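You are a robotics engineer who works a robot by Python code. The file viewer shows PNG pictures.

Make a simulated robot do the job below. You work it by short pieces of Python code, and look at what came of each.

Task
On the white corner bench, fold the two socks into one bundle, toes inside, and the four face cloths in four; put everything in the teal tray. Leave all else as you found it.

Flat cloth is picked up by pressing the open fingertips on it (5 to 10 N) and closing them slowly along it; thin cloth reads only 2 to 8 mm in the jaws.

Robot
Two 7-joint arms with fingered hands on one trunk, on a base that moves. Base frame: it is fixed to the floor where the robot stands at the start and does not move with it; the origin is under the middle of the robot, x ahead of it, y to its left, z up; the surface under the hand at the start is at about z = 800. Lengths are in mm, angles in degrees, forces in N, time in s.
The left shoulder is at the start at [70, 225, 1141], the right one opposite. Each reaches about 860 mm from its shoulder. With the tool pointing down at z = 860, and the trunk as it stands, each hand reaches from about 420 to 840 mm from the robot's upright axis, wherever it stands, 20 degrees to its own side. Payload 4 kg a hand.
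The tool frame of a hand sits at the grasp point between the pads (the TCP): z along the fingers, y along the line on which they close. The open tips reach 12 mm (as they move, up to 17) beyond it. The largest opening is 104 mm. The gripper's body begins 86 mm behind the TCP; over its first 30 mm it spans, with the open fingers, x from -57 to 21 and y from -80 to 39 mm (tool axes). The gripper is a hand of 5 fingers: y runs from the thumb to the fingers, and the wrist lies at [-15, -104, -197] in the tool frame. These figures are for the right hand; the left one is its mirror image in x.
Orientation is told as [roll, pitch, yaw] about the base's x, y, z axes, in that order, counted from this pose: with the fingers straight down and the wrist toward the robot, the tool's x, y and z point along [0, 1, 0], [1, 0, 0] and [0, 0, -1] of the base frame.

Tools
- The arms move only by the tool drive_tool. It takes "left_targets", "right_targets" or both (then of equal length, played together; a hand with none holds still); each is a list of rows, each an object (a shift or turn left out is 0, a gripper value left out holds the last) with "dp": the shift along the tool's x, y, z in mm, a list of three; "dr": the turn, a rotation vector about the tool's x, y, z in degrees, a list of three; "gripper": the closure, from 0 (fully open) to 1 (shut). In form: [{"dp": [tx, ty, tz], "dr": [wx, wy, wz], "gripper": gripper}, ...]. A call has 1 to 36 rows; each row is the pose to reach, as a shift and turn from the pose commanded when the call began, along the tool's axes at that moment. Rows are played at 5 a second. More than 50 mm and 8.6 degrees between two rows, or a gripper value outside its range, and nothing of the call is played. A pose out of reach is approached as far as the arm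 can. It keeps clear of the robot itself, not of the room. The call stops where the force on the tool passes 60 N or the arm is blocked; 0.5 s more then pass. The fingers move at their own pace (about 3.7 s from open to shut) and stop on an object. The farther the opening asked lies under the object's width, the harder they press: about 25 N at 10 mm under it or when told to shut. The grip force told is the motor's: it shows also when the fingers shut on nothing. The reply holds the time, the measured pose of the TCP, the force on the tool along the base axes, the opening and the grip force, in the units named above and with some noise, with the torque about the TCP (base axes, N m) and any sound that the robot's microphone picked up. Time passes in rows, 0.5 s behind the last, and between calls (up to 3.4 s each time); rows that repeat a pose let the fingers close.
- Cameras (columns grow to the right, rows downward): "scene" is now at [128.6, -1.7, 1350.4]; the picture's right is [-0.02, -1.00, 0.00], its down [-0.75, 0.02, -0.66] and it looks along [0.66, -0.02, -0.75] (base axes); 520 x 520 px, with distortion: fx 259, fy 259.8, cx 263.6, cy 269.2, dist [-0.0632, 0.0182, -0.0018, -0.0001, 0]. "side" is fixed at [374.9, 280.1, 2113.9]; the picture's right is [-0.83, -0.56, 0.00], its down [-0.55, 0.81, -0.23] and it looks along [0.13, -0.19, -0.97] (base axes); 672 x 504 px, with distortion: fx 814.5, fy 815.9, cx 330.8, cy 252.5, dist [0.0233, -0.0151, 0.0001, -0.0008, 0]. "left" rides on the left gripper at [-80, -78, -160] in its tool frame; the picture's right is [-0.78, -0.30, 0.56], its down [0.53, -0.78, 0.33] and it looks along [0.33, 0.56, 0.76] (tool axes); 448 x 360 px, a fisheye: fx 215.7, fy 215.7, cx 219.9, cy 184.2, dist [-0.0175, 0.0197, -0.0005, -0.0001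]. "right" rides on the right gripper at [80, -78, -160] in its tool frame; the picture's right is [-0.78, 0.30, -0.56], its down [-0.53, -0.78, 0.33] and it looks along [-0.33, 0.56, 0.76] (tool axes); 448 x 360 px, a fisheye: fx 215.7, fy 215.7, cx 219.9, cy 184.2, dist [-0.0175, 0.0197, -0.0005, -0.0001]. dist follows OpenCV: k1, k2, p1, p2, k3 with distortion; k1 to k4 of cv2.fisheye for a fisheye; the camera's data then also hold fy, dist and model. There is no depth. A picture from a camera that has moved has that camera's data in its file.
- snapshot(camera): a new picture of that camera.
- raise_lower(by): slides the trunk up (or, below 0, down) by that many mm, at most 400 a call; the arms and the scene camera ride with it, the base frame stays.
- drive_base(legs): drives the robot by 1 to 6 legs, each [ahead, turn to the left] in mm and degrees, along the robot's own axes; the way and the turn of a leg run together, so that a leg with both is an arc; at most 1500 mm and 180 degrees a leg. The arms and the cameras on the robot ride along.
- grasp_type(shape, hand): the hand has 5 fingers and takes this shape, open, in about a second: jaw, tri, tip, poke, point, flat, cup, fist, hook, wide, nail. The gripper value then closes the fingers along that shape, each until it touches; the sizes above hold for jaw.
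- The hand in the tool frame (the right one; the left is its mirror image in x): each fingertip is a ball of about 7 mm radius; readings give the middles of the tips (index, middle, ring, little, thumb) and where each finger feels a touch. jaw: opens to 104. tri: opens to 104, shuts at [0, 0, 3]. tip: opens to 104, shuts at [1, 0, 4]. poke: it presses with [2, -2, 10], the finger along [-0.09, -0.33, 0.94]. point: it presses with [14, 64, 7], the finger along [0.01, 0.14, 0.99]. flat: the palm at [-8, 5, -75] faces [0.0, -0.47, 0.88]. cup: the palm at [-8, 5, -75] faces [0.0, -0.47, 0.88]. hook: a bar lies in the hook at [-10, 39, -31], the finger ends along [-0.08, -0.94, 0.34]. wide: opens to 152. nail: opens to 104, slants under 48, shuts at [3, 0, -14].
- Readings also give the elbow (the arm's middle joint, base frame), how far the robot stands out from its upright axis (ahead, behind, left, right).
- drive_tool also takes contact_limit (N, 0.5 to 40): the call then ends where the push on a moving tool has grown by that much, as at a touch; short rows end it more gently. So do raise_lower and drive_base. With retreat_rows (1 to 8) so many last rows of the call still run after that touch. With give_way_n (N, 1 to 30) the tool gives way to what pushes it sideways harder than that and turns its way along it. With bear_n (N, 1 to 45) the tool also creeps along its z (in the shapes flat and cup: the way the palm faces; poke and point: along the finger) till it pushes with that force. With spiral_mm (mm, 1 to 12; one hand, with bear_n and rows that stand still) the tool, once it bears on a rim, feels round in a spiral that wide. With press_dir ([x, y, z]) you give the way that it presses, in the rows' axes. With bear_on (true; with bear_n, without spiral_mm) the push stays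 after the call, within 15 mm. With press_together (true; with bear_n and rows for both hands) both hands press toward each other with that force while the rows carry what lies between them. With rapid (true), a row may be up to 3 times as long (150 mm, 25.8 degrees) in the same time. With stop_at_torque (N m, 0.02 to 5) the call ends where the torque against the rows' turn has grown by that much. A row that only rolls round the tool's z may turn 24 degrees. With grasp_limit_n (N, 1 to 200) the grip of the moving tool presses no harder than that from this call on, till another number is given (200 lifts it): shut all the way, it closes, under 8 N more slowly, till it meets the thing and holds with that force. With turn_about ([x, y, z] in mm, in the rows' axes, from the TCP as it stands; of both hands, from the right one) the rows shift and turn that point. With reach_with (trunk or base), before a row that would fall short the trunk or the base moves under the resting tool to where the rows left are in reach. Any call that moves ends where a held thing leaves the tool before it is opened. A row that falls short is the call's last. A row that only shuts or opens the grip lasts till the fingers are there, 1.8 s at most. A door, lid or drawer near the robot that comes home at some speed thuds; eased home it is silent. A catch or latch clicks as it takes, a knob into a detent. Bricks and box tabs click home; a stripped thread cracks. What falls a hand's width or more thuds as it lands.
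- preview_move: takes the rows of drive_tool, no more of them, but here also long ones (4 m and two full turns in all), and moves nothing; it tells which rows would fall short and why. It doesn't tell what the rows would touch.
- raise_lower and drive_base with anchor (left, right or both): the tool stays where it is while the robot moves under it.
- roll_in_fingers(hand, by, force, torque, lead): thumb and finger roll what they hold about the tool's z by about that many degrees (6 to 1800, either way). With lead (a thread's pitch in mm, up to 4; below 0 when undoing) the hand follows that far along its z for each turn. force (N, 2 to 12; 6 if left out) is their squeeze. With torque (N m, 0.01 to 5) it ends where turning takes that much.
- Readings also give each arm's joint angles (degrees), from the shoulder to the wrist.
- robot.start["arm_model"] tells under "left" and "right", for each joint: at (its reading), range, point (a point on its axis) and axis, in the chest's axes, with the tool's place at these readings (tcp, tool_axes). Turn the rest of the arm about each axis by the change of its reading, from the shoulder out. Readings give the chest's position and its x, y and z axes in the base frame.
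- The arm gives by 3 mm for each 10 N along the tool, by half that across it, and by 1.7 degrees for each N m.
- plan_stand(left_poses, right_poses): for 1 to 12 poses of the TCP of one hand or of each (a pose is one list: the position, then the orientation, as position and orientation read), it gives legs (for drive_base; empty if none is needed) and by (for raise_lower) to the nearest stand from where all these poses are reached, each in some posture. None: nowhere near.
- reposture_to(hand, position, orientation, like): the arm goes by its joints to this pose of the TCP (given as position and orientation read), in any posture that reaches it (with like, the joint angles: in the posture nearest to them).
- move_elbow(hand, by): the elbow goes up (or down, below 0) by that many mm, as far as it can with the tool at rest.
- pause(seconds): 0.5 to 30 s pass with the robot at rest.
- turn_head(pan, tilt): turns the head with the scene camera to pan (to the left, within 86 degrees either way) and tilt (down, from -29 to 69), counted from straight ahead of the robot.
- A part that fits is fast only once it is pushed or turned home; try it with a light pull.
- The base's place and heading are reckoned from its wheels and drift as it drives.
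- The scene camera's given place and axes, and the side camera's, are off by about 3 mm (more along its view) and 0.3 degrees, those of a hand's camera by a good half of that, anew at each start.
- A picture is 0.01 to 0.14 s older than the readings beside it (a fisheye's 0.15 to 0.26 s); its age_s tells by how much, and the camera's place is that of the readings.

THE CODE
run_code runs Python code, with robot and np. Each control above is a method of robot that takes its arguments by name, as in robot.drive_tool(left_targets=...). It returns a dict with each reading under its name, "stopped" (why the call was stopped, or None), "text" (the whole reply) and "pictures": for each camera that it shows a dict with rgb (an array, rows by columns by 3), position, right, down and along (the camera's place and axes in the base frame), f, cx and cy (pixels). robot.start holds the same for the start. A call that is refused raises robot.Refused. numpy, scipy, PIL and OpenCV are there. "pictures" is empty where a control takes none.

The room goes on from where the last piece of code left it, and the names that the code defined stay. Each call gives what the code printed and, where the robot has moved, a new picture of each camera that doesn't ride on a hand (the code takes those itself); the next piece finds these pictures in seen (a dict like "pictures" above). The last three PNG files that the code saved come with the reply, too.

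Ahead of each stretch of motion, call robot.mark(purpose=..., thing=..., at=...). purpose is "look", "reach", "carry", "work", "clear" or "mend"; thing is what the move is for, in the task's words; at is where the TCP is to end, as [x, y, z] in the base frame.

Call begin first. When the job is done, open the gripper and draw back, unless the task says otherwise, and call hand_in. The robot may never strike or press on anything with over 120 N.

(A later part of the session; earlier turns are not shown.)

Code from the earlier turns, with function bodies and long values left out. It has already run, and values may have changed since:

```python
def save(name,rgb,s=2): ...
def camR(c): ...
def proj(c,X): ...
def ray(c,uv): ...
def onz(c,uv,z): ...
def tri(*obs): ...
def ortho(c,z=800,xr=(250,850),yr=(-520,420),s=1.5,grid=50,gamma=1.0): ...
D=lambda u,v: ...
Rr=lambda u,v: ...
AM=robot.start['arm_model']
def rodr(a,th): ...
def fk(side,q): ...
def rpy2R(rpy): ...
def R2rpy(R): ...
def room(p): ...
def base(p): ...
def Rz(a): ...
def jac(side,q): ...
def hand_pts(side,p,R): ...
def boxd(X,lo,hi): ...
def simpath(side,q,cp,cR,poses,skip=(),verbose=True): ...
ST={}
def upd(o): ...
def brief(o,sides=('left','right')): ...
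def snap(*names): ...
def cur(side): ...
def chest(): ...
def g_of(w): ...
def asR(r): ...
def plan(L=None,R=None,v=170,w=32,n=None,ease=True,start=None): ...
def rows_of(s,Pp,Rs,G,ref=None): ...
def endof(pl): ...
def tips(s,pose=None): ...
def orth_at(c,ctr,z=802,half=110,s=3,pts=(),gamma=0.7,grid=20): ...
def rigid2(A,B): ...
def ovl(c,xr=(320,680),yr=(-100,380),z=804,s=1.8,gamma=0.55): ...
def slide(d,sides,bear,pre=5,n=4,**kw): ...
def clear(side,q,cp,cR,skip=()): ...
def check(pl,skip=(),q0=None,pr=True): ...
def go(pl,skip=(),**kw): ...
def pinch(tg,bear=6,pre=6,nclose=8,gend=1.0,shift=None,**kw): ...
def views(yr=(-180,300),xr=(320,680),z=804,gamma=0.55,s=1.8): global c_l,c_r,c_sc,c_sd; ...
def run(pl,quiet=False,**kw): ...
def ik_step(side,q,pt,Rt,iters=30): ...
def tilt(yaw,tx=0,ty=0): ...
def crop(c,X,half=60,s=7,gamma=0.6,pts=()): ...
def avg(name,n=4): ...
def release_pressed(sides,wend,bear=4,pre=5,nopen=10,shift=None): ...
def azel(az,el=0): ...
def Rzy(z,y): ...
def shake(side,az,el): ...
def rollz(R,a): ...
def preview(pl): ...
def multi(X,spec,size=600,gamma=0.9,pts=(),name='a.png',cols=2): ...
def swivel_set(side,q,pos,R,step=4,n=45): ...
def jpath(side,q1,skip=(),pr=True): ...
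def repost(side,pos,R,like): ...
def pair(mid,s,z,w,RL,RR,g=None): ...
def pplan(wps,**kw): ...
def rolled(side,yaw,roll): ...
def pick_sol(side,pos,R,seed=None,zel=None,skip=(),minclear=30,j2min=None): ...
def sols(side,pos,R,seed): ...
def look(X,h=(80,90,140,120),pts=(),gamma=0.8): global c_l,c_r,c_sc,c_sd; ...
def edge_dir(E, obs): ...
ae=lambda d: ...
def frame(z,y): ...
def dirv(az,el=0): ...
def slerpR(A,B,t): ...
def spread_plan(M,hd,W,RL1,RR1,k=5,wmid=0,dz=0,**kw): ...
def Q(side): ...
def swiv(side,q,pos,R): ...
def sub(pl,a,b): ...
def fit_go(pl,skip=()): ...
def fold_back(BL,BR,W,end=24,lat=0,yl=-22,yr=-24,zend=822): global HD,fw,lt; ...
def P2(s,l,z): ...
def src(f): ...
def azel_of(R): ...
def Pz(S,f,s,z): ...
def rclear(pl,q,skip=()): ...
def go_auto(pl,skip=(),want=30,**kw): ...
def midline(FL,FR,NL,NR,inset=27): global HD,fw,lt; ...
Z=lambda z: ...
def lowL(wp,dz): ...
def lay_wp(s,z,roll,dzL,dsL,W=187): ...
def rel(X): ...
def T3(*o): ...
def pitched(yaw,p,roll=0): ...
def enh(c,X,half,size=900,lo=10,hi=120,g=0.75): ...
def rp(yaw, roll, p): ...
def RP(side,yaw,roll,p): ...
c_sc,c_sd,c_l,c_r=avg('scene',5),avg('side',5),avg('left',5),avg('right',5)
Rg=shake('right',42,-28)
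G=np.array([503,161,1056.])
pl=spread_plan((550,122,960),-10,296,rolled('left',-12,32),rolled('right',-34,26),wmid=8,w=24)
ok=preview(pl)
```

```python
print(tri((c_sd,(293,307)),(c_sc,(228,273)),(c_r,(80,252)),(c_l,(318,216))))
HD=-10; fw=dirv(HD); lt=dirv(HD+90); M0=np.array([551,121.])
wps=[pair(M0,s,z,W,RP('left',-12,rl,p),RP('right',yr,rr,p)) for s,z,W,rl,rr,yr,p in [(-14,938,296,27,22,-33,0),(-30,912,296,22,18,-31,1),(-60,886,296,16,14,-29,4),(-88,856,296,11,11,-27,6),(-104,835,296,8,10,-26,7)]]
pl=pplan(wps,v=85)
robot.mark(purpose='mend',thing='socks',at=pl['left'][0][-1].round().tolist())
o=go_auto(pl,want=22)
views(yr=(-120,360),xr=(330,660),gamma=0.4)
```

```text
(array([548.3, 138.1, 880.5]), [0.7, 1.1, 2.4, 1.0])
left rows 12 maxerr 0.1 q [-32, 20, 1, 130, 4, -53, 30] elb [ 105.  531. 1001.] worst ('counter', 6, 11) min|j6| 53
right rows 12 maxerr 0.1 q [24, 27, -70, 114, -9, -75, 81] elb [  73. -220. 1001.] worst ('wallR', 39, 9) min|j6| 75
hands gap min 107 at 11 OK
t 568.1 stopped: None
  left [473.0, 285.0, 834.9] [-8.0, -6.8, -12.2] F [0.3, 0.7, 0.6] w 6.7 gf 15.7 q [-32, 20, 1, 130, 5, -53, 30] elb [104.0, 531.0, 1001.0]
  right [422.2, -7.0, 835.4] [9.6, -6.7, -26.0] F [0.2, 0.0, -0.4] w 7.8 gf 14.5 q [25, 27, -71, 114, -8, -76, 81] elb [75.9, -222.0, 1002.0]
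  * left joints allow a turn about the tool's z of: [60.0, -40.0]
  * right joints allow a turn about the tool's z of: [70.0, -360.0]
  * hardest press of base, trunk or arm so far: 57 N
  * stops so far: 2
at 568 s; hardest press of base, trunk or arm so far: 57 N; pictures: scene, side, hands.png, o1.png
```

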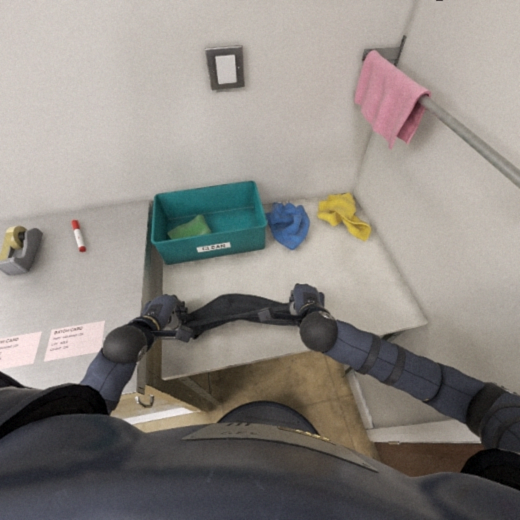

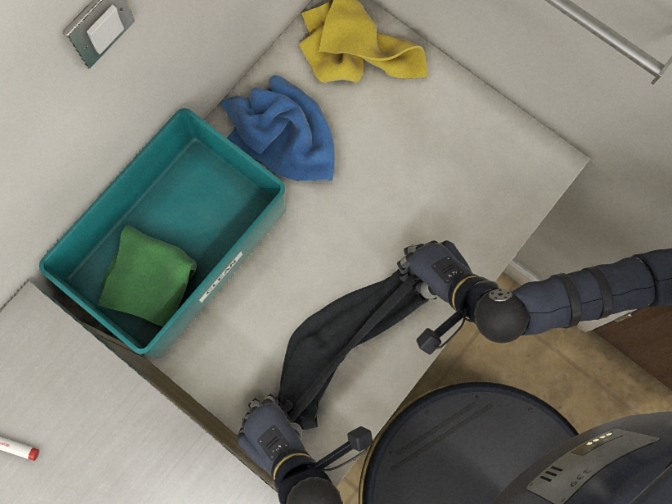

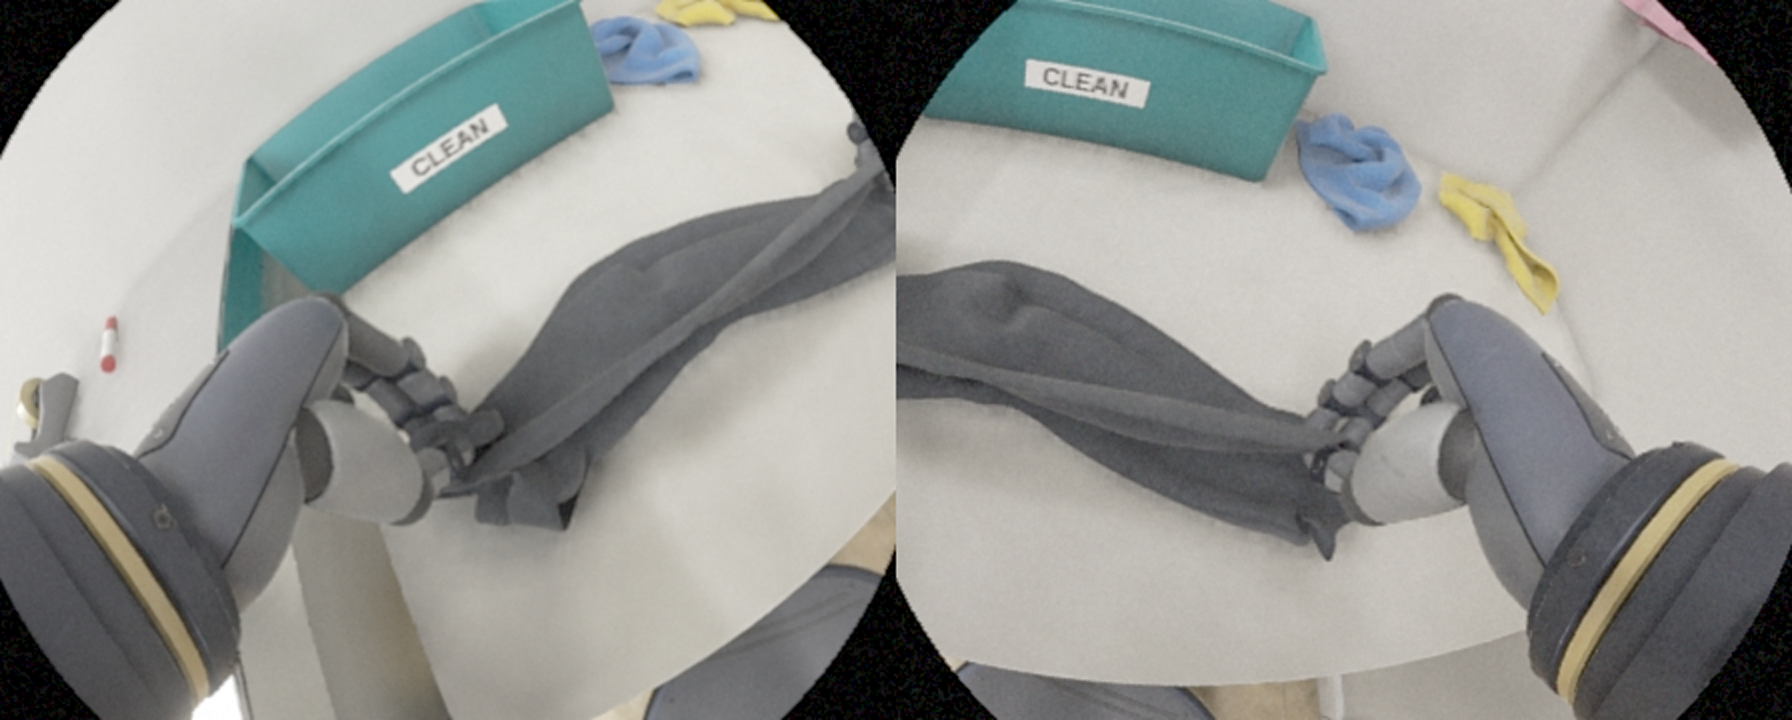

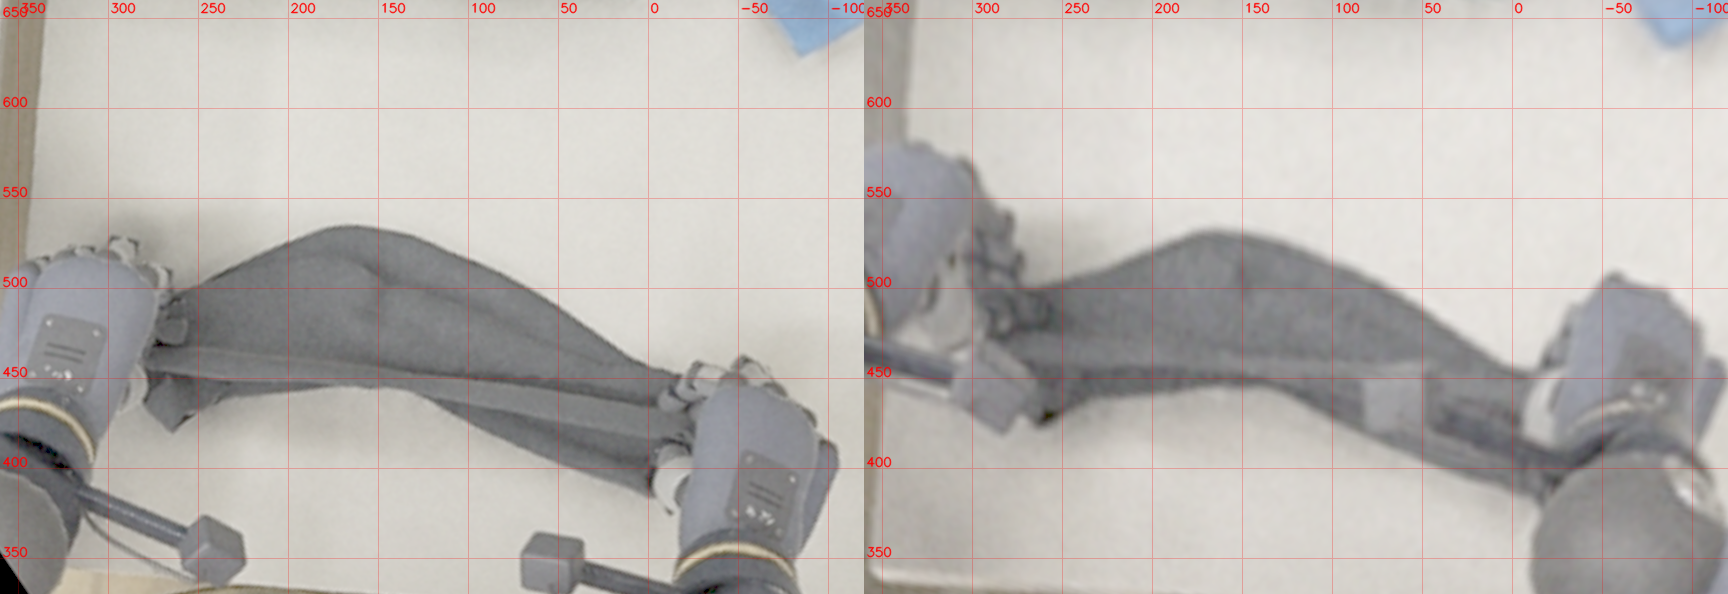

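```python
pL,RL=cur('left'); pR,RR=cur('right')
pl=plan(L=[(pL-fw*30+[0,-3,3],RL,g_of(44))],R=[(pR-fw*24+Z(2),RR,g_of(40))],n=8,ease=False)
robot.mark(purpose='clear',thing='socks',at=(pL-fw*30+Z(3)).round().tolist())
o=go(pl)
views(yr=(-120,360),xr=(330,660),gamma=0.4)
```

```text
left rows 8 maxerr 0.0 q [-38, 18, 1, 133, 2, -51, 30] elb [  74.  534. 1014.] worst ('counter', 6, 0) min|j6| 51
right rows 8 maxerr 0.0 q [22, 29, -72, 118, -11, -78, 82] elb [  61. -225. 1001.] worst ('wallR', 33, 7) min|j6| 76
hands gap min 105 at 7 OK
t 570.8 stopped: None
  left [443.9, 286.4, 836.8] [-8.0, -6.8, -12.2] F [1.7, 0.4, -0.9] w 42.5 gf 0.0 q [-38, 18, 1, 133, 2, -51, 30] elb [74.0, 532.0, 1014.0]
  right [398.4, -3.1, 837.5] [9.6, -6.7, -26.0] F [1.6, -1.1, -0.9] w 40.3 gf 0.0 q [22, 29, -71, 118, -11, -78, 82] elb [59.0, -224.0, 1000.0]
  * left joints allow a turn about the tool's z of: [60.0, -30.0]
  * right joints allow a turn about the tool's z of: [70.0, -100.0]
  * hardest press of base, trunk or arm so far: 57 N
  * stops so far: 2
at 571 s; hardest press of base, trunk or arm so far: 57 N; pictures: scene, side, hands.png, o1.png
```

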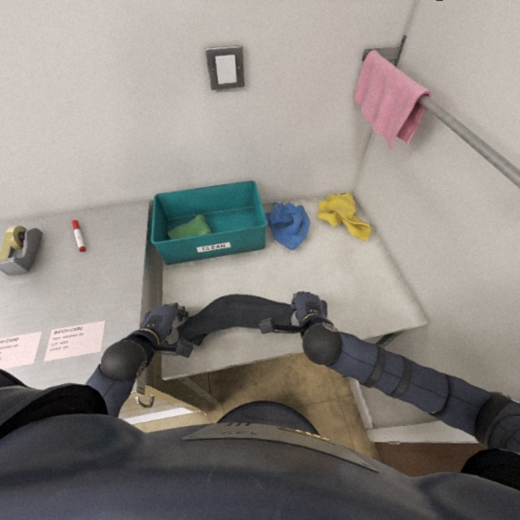

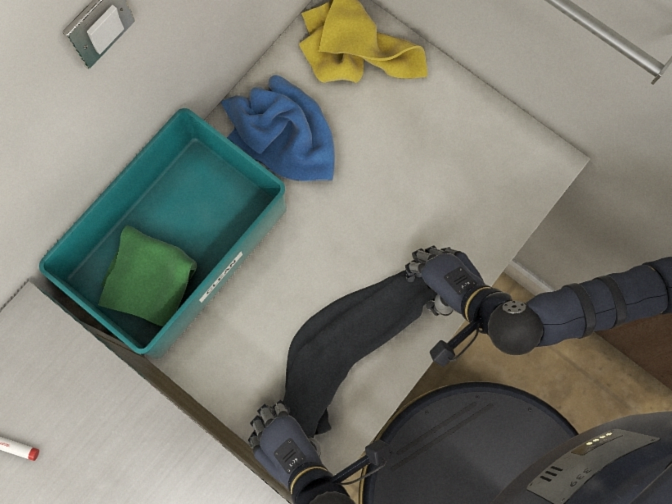

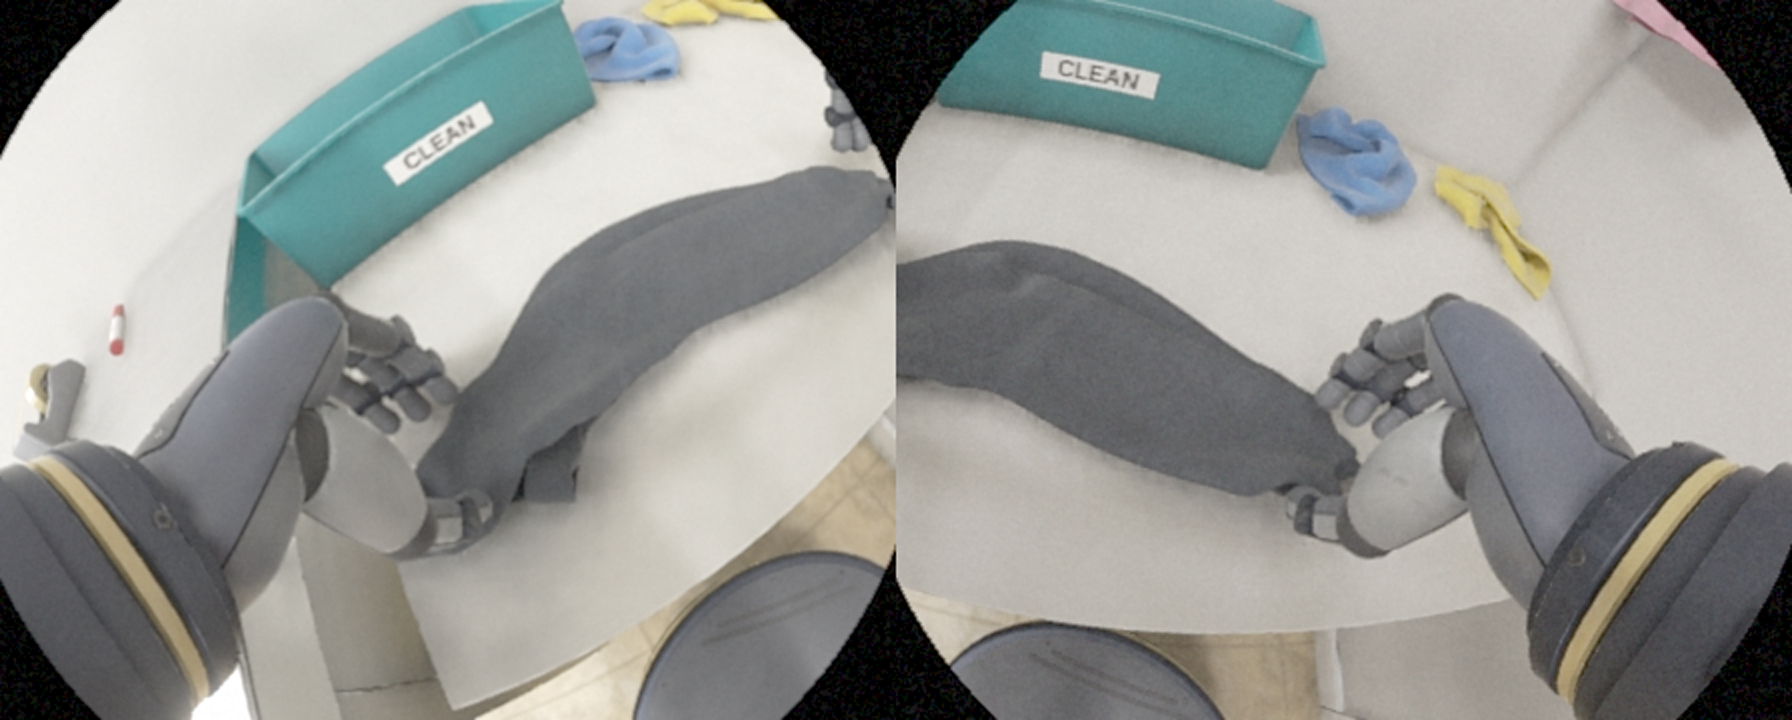

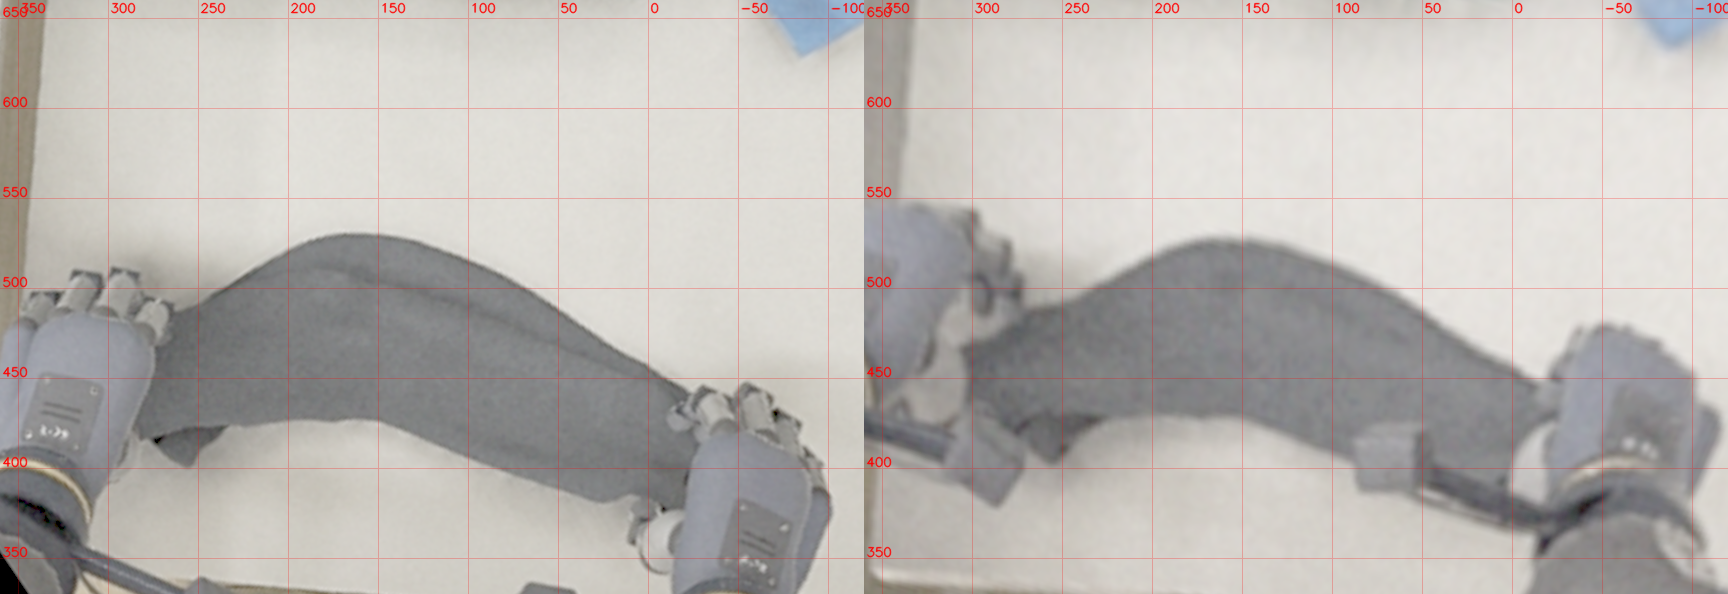

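```python
pL,RL=cur('left'); pR,RR=cur('right')
RL1=rolled('left',-92,3)
pl=plan(L=[(pL+[4,-4,42],RP('left',-16,8,4),g_of(48)),((468,205,885),rolled('left',-62,5),g_of(60)),((473,150,862),RL1,g_of(64)),((473,146,845),RL1,g_of(64))],
        R=[(pR+[6,-2,42],RP('right',-28,11,5),g_of(38)),((470,-60,925),shake('right',45,-58),g_of(36)),((520,-140,995),shake('right',24,-32),g_of(32)),((532,-165,1020),shake('right',18,-26),g_of(32))],v=130,w=36)
robot.mark(purpose='reach',thing='socks',at=[473,146,816])
o=go_auto(pl,want=15)
views(yr=(-120,360),xr=(330,660),gamma=0.4)
```

```text
left rows 16 maxerr 0.2 q [13, 39, -33, 109, 62, -66, -32] elb [ 345.  517. 1021.] worst ('counter', 12, 0) min|j6| 54
right rows 16 maxerr 0.1 q [16, 27, -34, 117, -13, -59, 120] elb [  45. -212.  991.] worst ('wallR', 18, 8) min|j6| 59
hands gap min 106 at 0 OK
t 574.5 stopped: None
  left [473.4, 146.3, 845.8] [-2.9, -0.4, -91.7] F [-1.2, 1.5, 0.5] w 62.2 gf 0.0 q [13, 39, -33, 110, 62, -66, -32] elb [344.0, 518.0, 1021.0]
  right [531.2, -165.1, 1020.8] [64.2, 0.1, -72.1] F [0.2, -0.2, -1.9] w 31.8 gf 0.1 q [16, 27, -33, 117, -13, -59, 120] elb [44.0, -211.0, 990.0]
  * left joints allow a turn about the tool's z of: [180.0, -130.0]
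  * right joints allow a turn about the tool's z of: [110.0, -330.0]
  * hardest press of base, trunk or arm so far: 57 N
  * stops so far: 2
at 575 s; hardest press of base, trunk or arm so far: 57 N; pictures: scene, side, hands.png, o1.png
```

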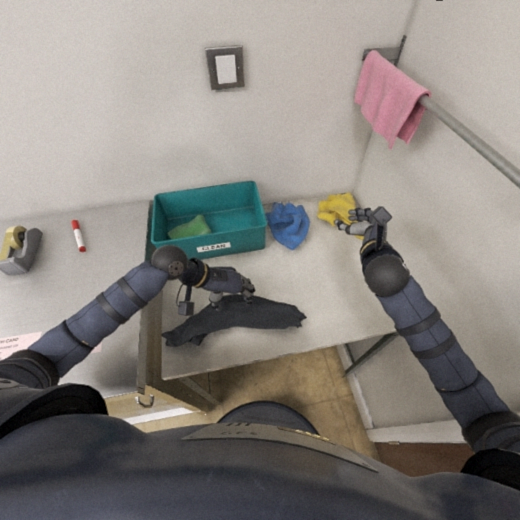

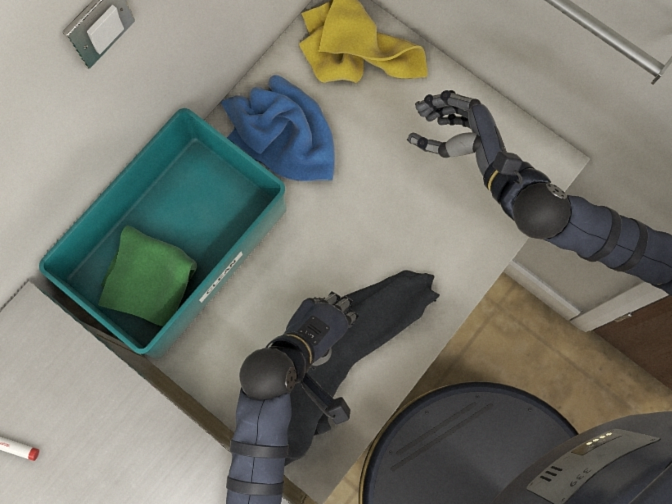

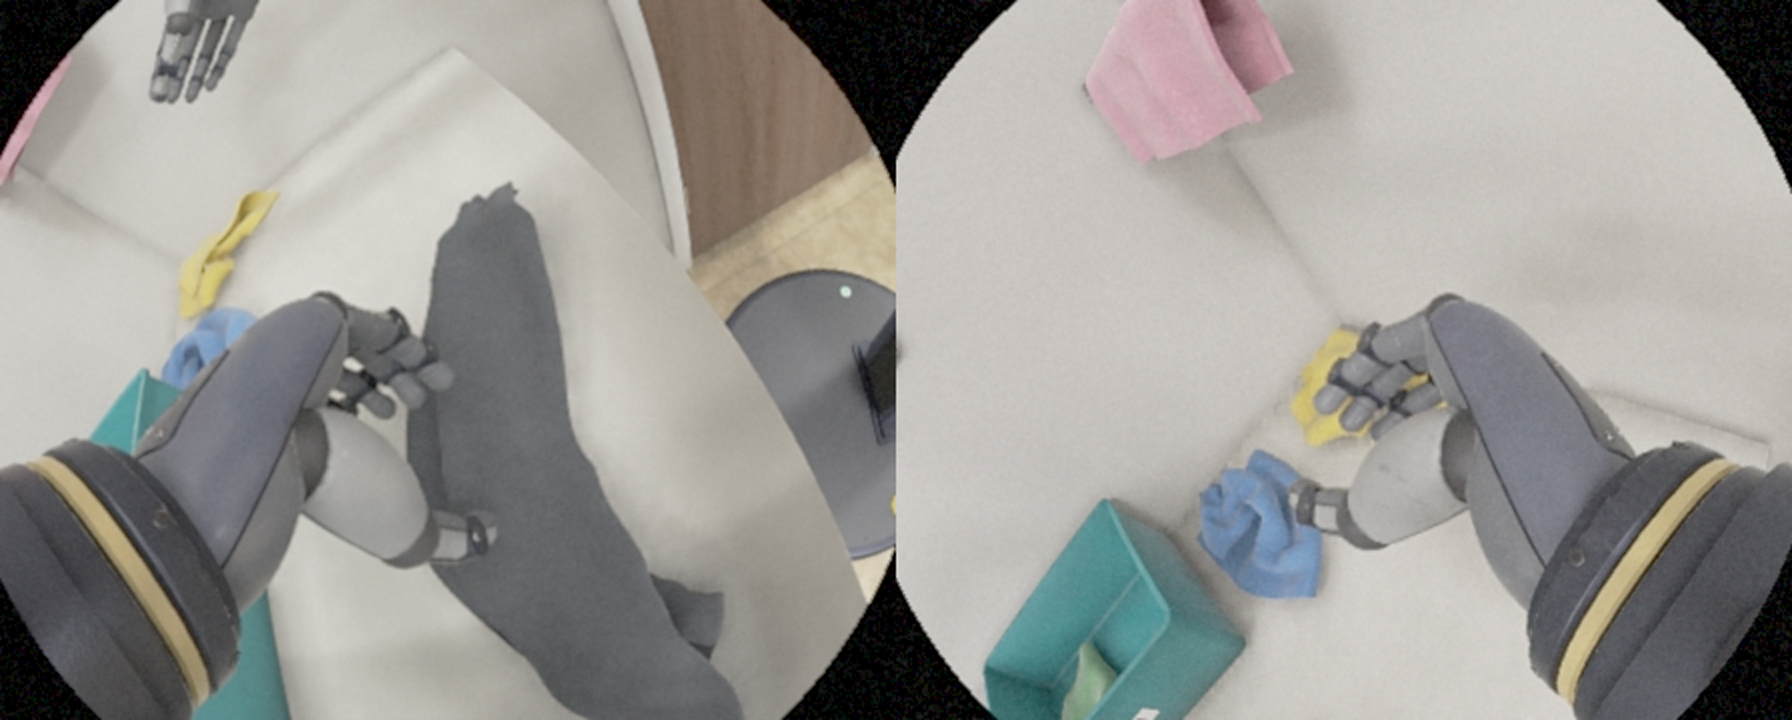

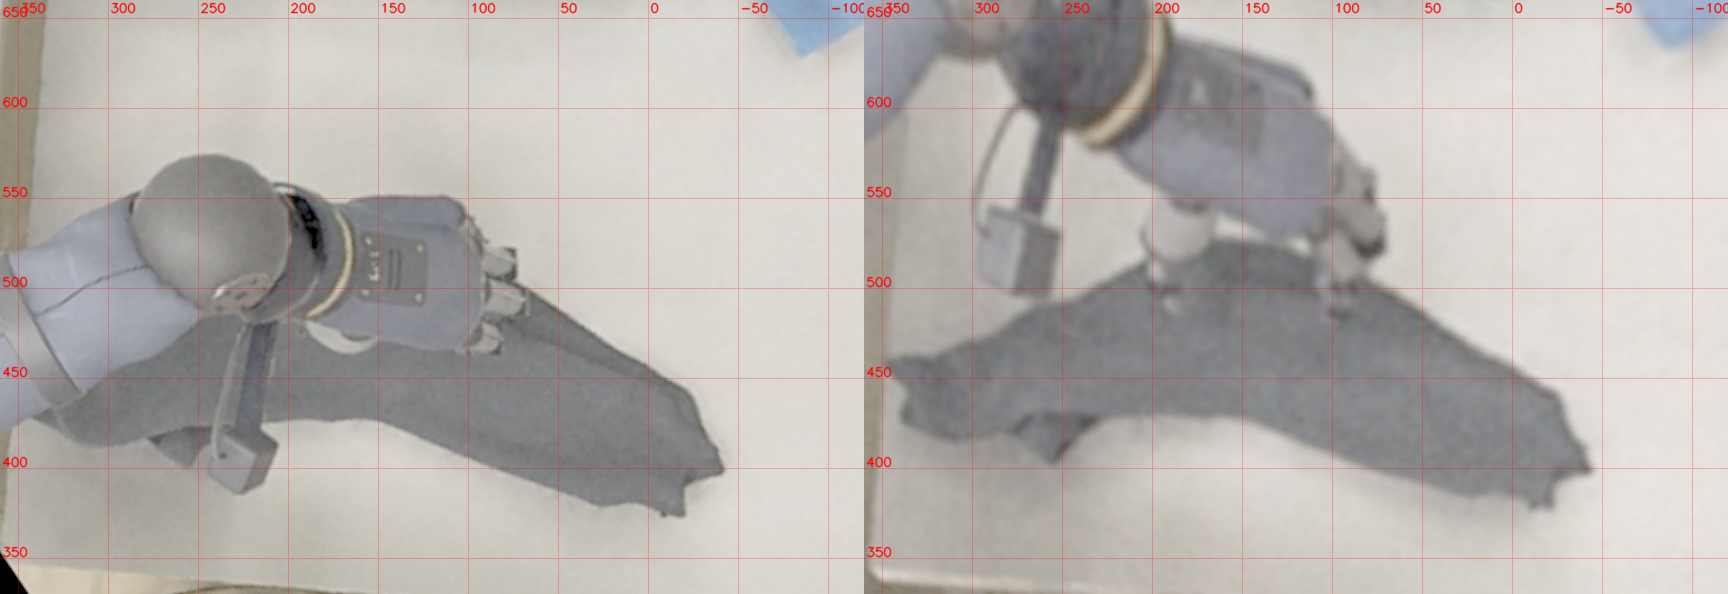

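```python
print(brief(ST) if False else '')
```

```text
at 575 s; hardest press of base, trunk or arm so far: 57 N; pictures: none, as the robot has not moved
```

```python
print(cur('left'),cur('right'))
views(yr=(-150,400),xr=(300,680),z=806,gamma=0.6,s=1.8)
save('sc.png',c_sc['rgb'],2)
```

```text
(array([473.4, 146.3, 845.8]), array([[ 0.9982693 , -0.02966552, -0.05077751],
       [-0.0299813 , -0.9995355 , -0.00546835],
       [-0.05059171,  0.00698126, -0.99869502]])) (array([ 531.2, -165.1, 1020.8]), array([[ 0.41464644,  0.30735615,  0.85650483],
       [ 0.13227587, -0.95159295,  0.27744178],
       [ 0.9003174 , -0.00174533, -0.43523044]]))
at 575 s; hardest press of base, trunk or arm so far: 57 N; pictures: hands.png, o1.png, sc.png
```

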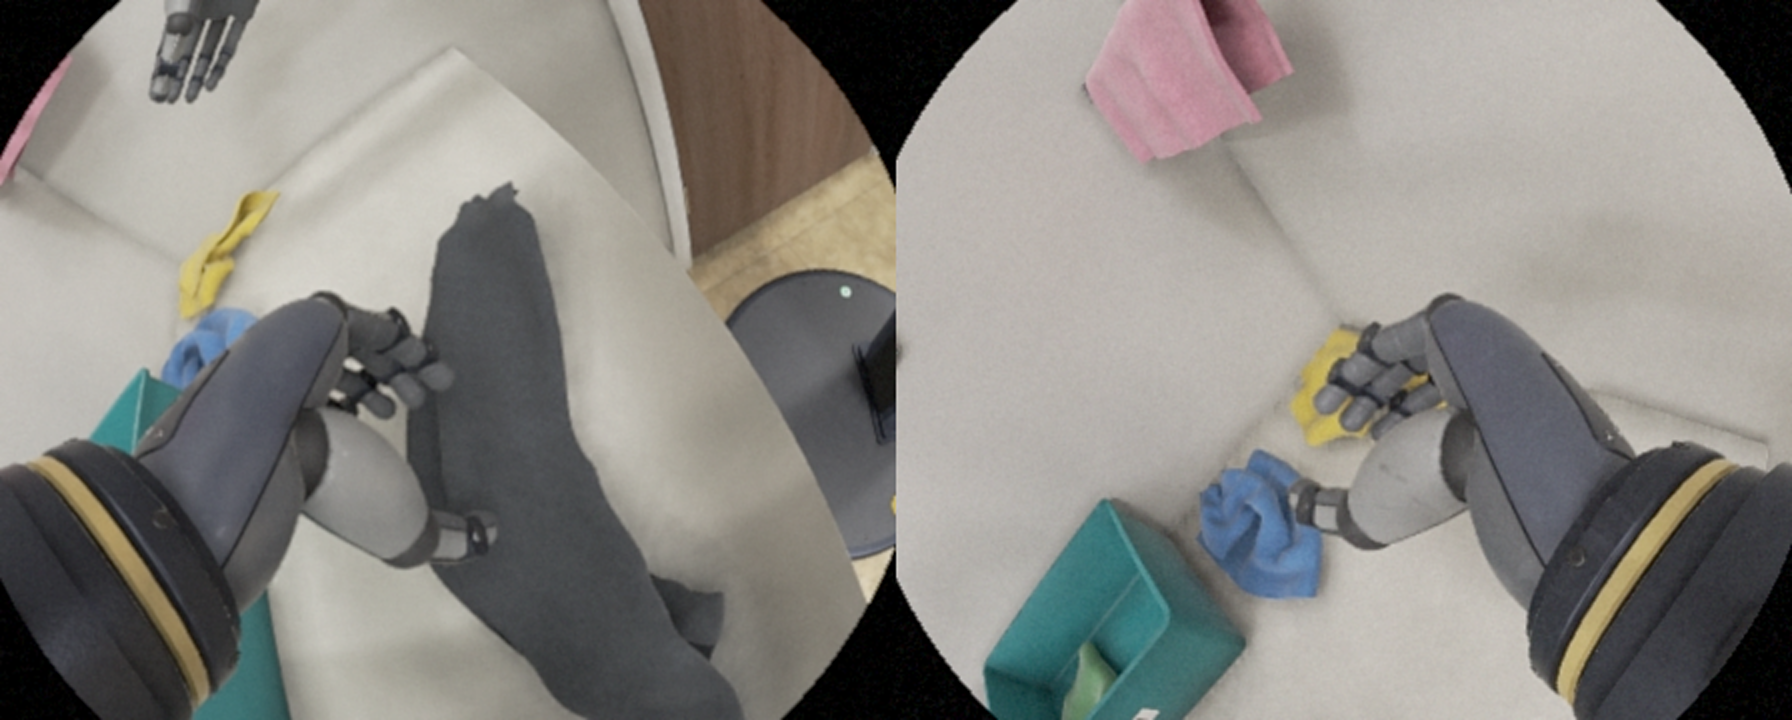

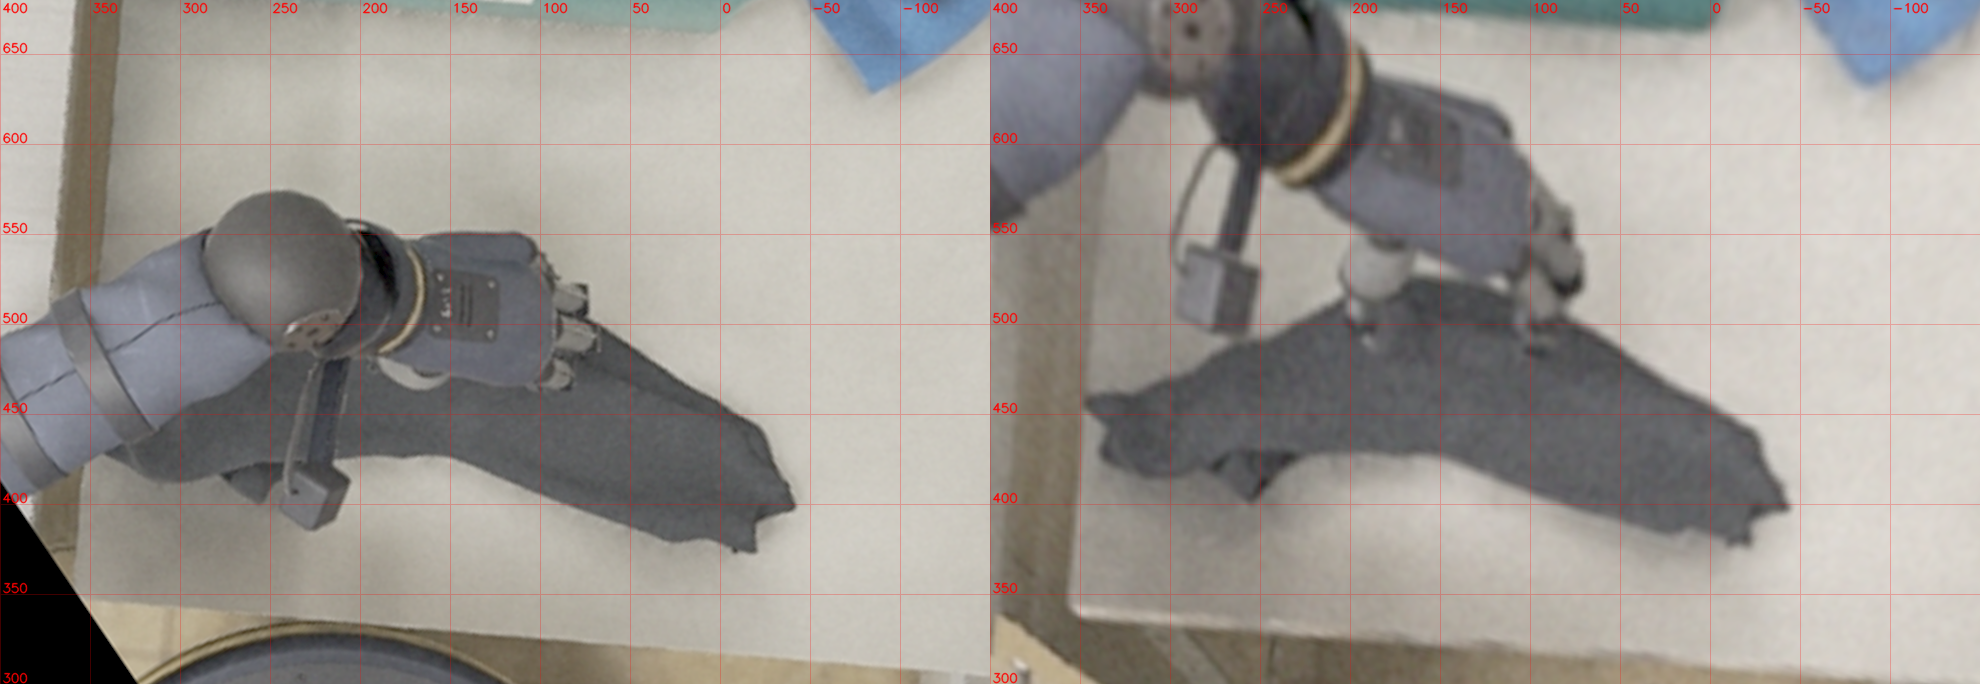

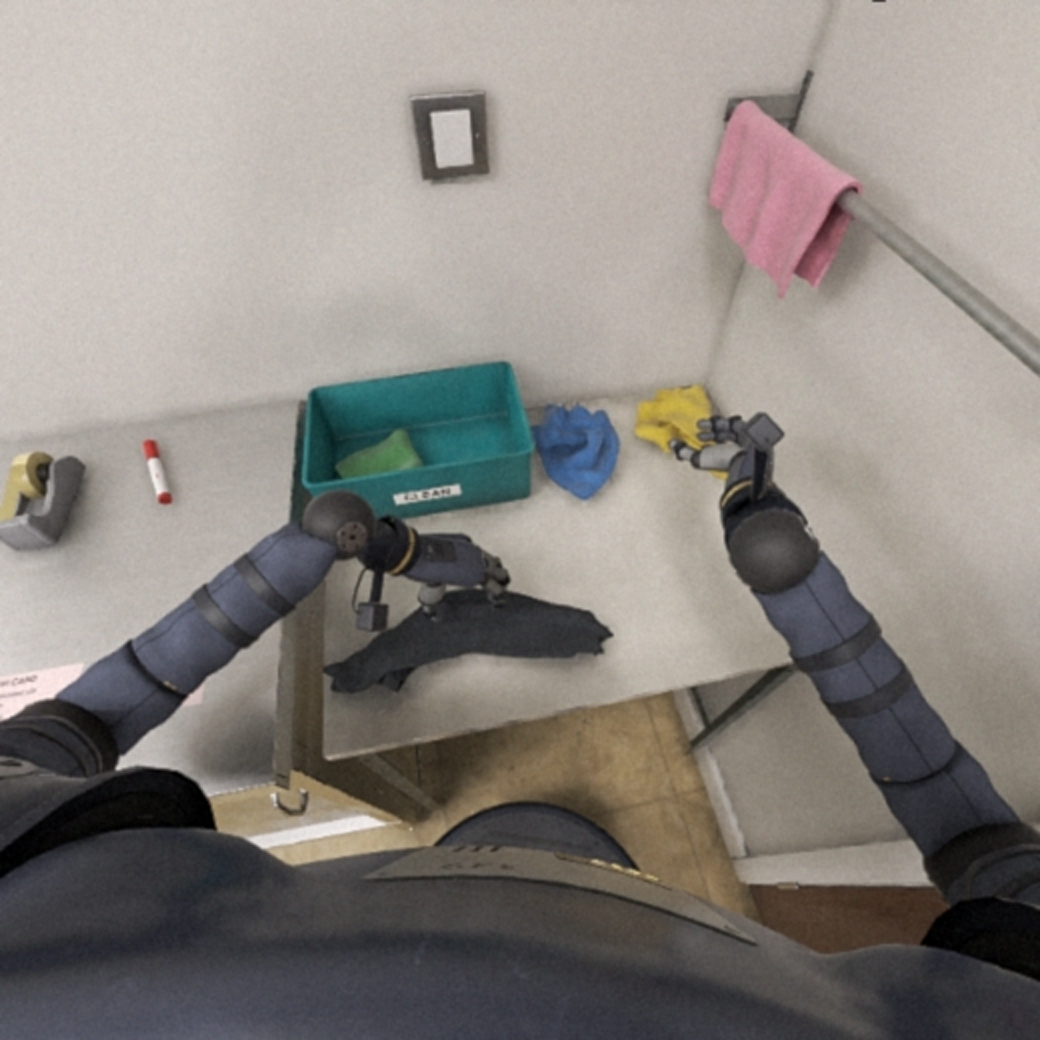

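```python
robot.mark(purpose='reach',thing='two socks',at=[470,144,814])
RL=rolled('left',-95,3)
pl=plan(L=[((470,144,824),RL,None)],n=3,ease=False)
o=go(pl)
o=pinch({'left':[470,144,819]},bear=8,pre=6,nclose=13,grasp_limit_n=15)
look([470,144,815],h=(70,80,120,0))
```

```text
left rows 3 maxerr 0.1 q [13, 38, -35, 106, 63, -65, -38] elb [ 343.  511. 1017.] worst ('counter', 33, 2) min|j6| 65
hands gap min 260 at 0 OK
t 575.5 stopped: None
  left [469.6, 144.6, 824.5] [-2.9, 0.1, -94.9] F [-0.7, 0.6, 0.7] w 62.2 gf 0.0 q [13, 38, -35, 106, 62, -65, -37] elb [343.0, 512.0, 1017.0]
  * left joints allow a turn about the tool's z of: [170.0, -120.0]
  * hardest press of base, trunk or arm so far: 57 N
  * stops so far: 2
t 580.6 stopped: None
  left [469.8, 141.8, 813.2] [-2.7, -0.4, -94.9] F [0.1, 0.2, 8.7] w 16.6 gf 14.7 q [13, 37, -35, 104, 62, -63, -39] elb [340.0, 510.0, 1014.0]
  * left_mean force: [-0.02, 0.79, 7.91]
  * right_mean force: [0.38, -0.5, -2.13]
  * left joints allow a turn about the tool's z of: [170.0, -120.0]
  * hardest press of base, trunk or arm so far: 57 N
  * stops so far: 2
at 581 s; hardest press of base, trunk or arm so far: 57 N; pictures: scene, side, a.png
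```

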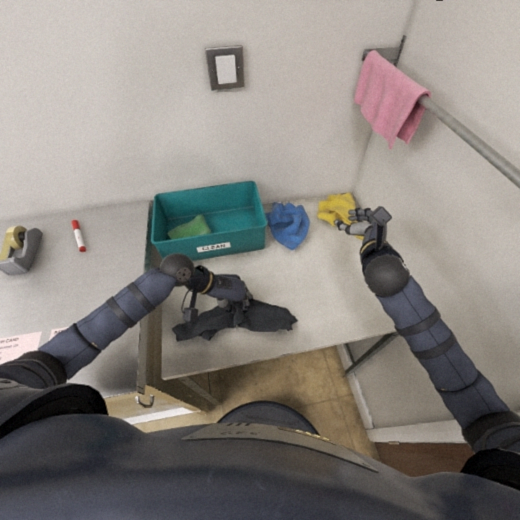

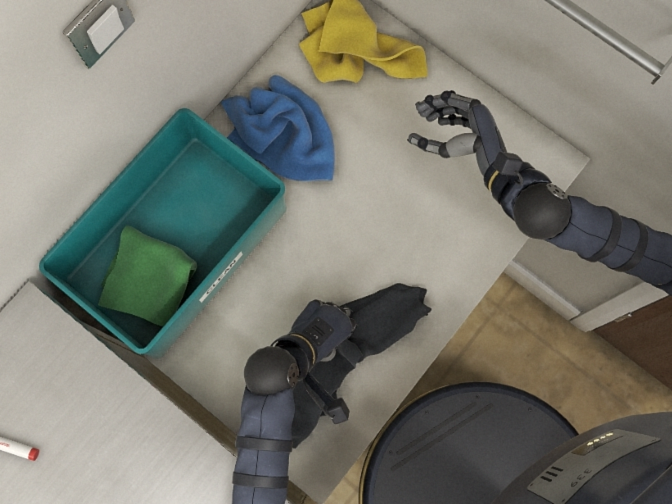

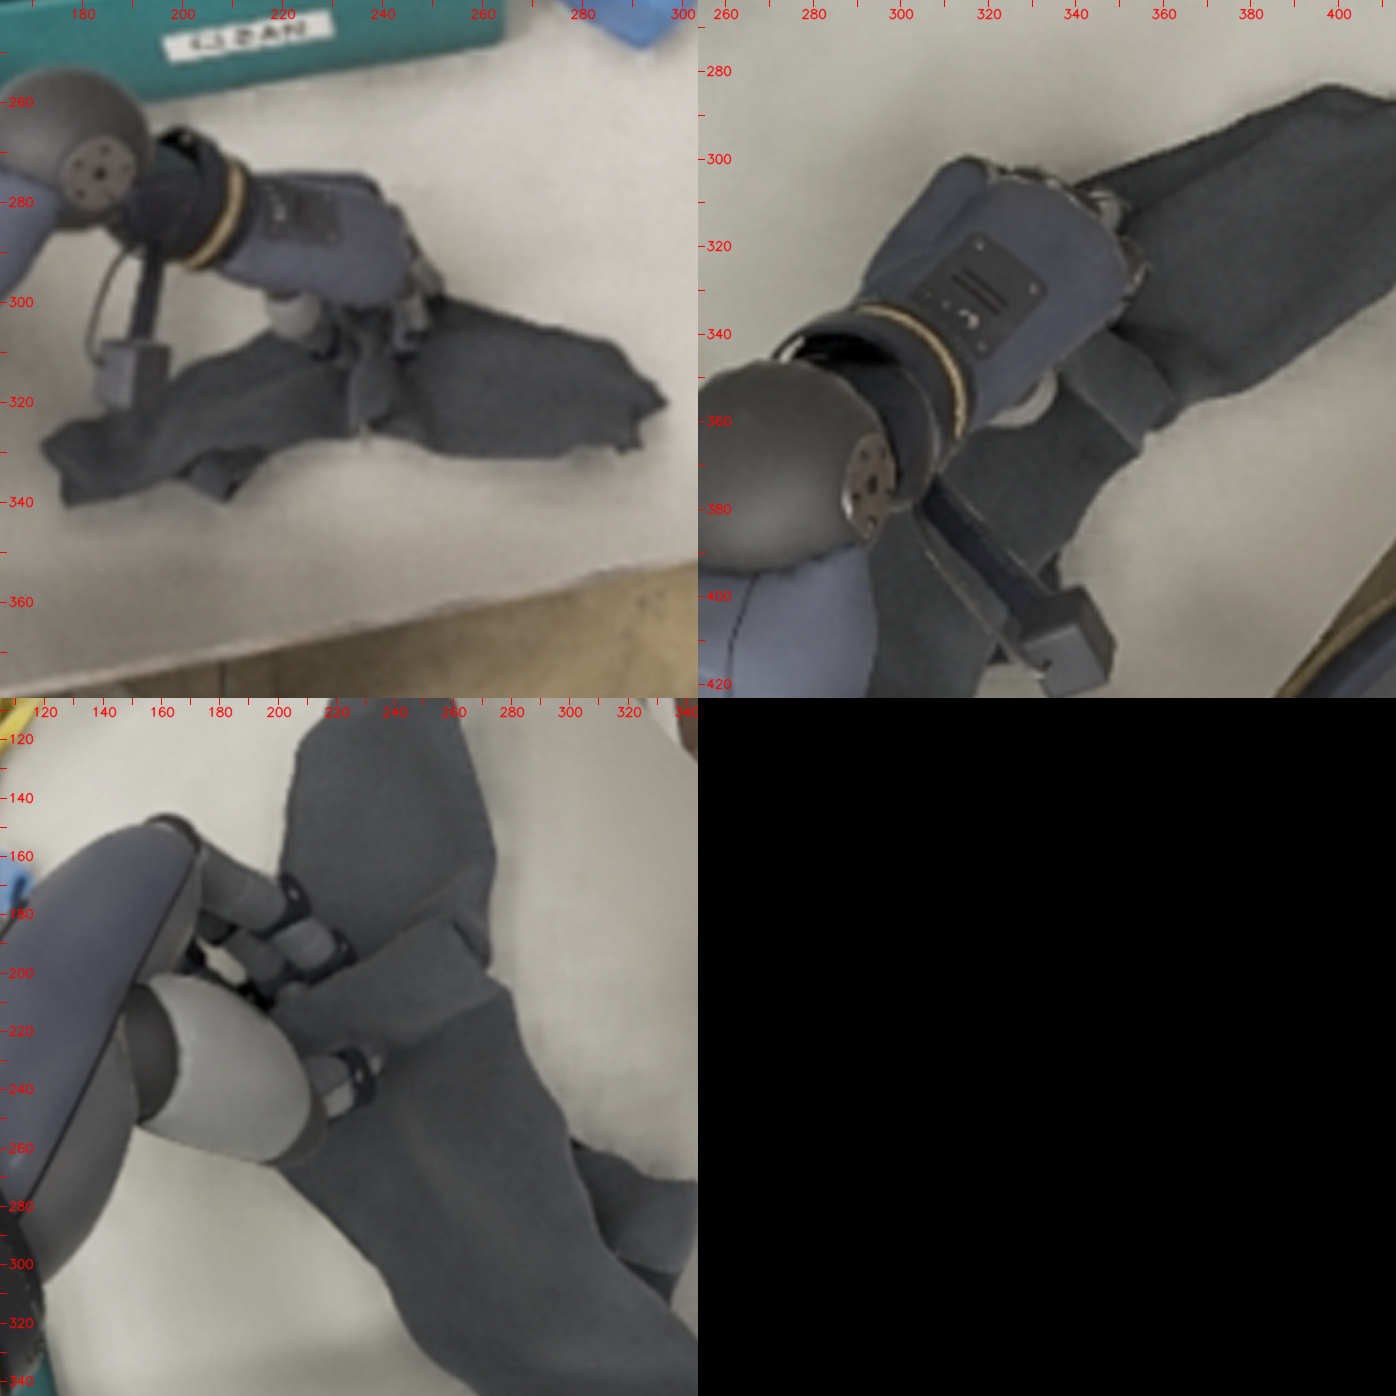

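```python
robot.mark(purpose='work',thing='two socks',at=[455,205,1030])
pl=plan(L=[((469,144,860),rolled('left',-95,1),1.0),((463,165,950),rolled('left',-90,-8),1.0),((455,205,1030),rolled('left',-82,-15),1.0)],v=110)
o=go(pl)
look([455,205,930],h=(80,100,170,200))
```

```text
left rows 12 maxerr 10.1 q [15, 52, -18, 144, 54, -81, -6] elb [ 365.  572. 1080.] worst ('counter', 32, 0) min|j6| 64
hands gap min 237 at 6 NOT OK
Traceback (most recent call last):
  File "code255", line 3, in <module>
    o=go(pl)
  File "code19", line 37, in go
    if not r['ok']: raise RuntimeError('clearance check failed; nothing moved')
                    ^^^^^^^^^^^^^^^^^^^^^^^^^^^^^^^^^^^^^^^^^^^^^^^^^^^^^^^^^^^
RuntimeError: clearance check failed; nothing moved
at 581 s; hardest press of base, trunk or arm so far: 57 N; pictures: none, as the robot has not moved
```

```python
print(AM['left']['range'])
for P,yaw,ro in [((480,170,1025),-85,-12),((490,160,1025),-85,-12),((480,150,1025),-85,-15),((500,160,1025),-80,-15),((480,130,1025),-85,-15),((485,150,1025),-88,-10)]:
    pl=plan(L=[((470,144,860),rolled('left',-95,1),1.0),(((470+P[0])/2,(144+P[1])/2,950),rolled('left',(yaw-95)/2,ro/2),1.0),(P,rolled('left',yaw,ro),1.0)],v=110)
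    print(P,yaw,ro); check(pl)
```

```text
[[-66.0, 170.0], [0.0, 147.0], [-147.0, 147.0], [2.0, 144.0], [-164.0, 164.0], [-115.0, 115.0], [-172.0, 172.0]]
(480, 170, 1025) -85 -12
left rows 12 maxerr 0.1 q [24, 47, -24, 137, 57, -83, -9] elb [ 388.  536. 1068.] worst ('counter', 32, 0) min|j6| 64
hands gap min 234 at 8 OK
(490, 160, 1025) -85 -12
left rows 12 maxerr 0.1 q [26, 45, -26, 134, 56, -84, -10] elb [ 395.  524. 1065.] worst ('counter', 32, 0) min|j6| 64
hands gap min 231 at 8 OK
(480, 150, 1025) -85 -15
left rows 12 maxerr 0.1 q [26, 42, -28, 137, 51, -86, -8] elb [ 395.  513. 1057.] worst ('counter', 32, 0) min|j6| 64
hands gap min 217 at 11 OK
(500, 160, 1025) -80 -15
left rows 12 maxerr 0.1 q [26, 43, -27, 135, 49, -85, -6] elb [ 394.  518. 1060.] worst ('counter', 32, 0) min|j6| 64
hands gap min 233 at 7 OK
(480, 130, 1025) -85 -15
left rows 12 maxerr 0.1 q [29, 38, -31, 135, 48, -87, -7] elb [ 403.  489. 1049.] worst ('counter', 32, 0) min|j6| 64
hands gap min 199 at 11 OK
(485, 150, 1025) -88 -10
left rows 12 maxerr 0.1 q [28, 43, -27, 132, 59, -84, -11] elb [ 401.  514. 1064.] worst ('counter', 32, 0) min|j6| 64
hands gap min 223 at 9 OK
at 581 s; hardest press of base, trunk or arm so far: 57 N; pictures: none, as the robot has not moved
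```

```python
robot.mark(purpose='work',thing='two socks',at=[480,172,1028])
pl=plan(L=[((470,144,860),rolled('left',-95,1),1.0),((474,153,950),rolled('left',-91,-6),1.0),((480,172,1028),rolled('left',-85,-13),1.0)],v=100)
o=go(pl)
look([480,172,930],h=(80,110,170,200))
```

```text
left rows 13 maxerr 0.1 q [23, 47, -24, 138, 56, -83, -9] elb [ 388.  538. 1070.] worst ('counter', 32, 0) min|j6| 64
hands gap min 230 at 8 OK
t 583.5 stopped: None
  left [480.9, 171.6, 1024.1] [12.6, 0.6, -85.4] F [-1.0, 0.5, -1.7] w 12.6 gf 14.6 q [24, 47, -25, 137, 57, -84, -9] elb [390.0, 537.0, 1069.0]
  * left joints allow a turn about the tool's z of: [210.0, -20.0]
  * hardest press of base, trunk or arm so far: 57 N
  * stops so far: 2
at 585 s; hardest press of base, trunk or arm so far: 57 N; pictures: scene, side, a.png
```

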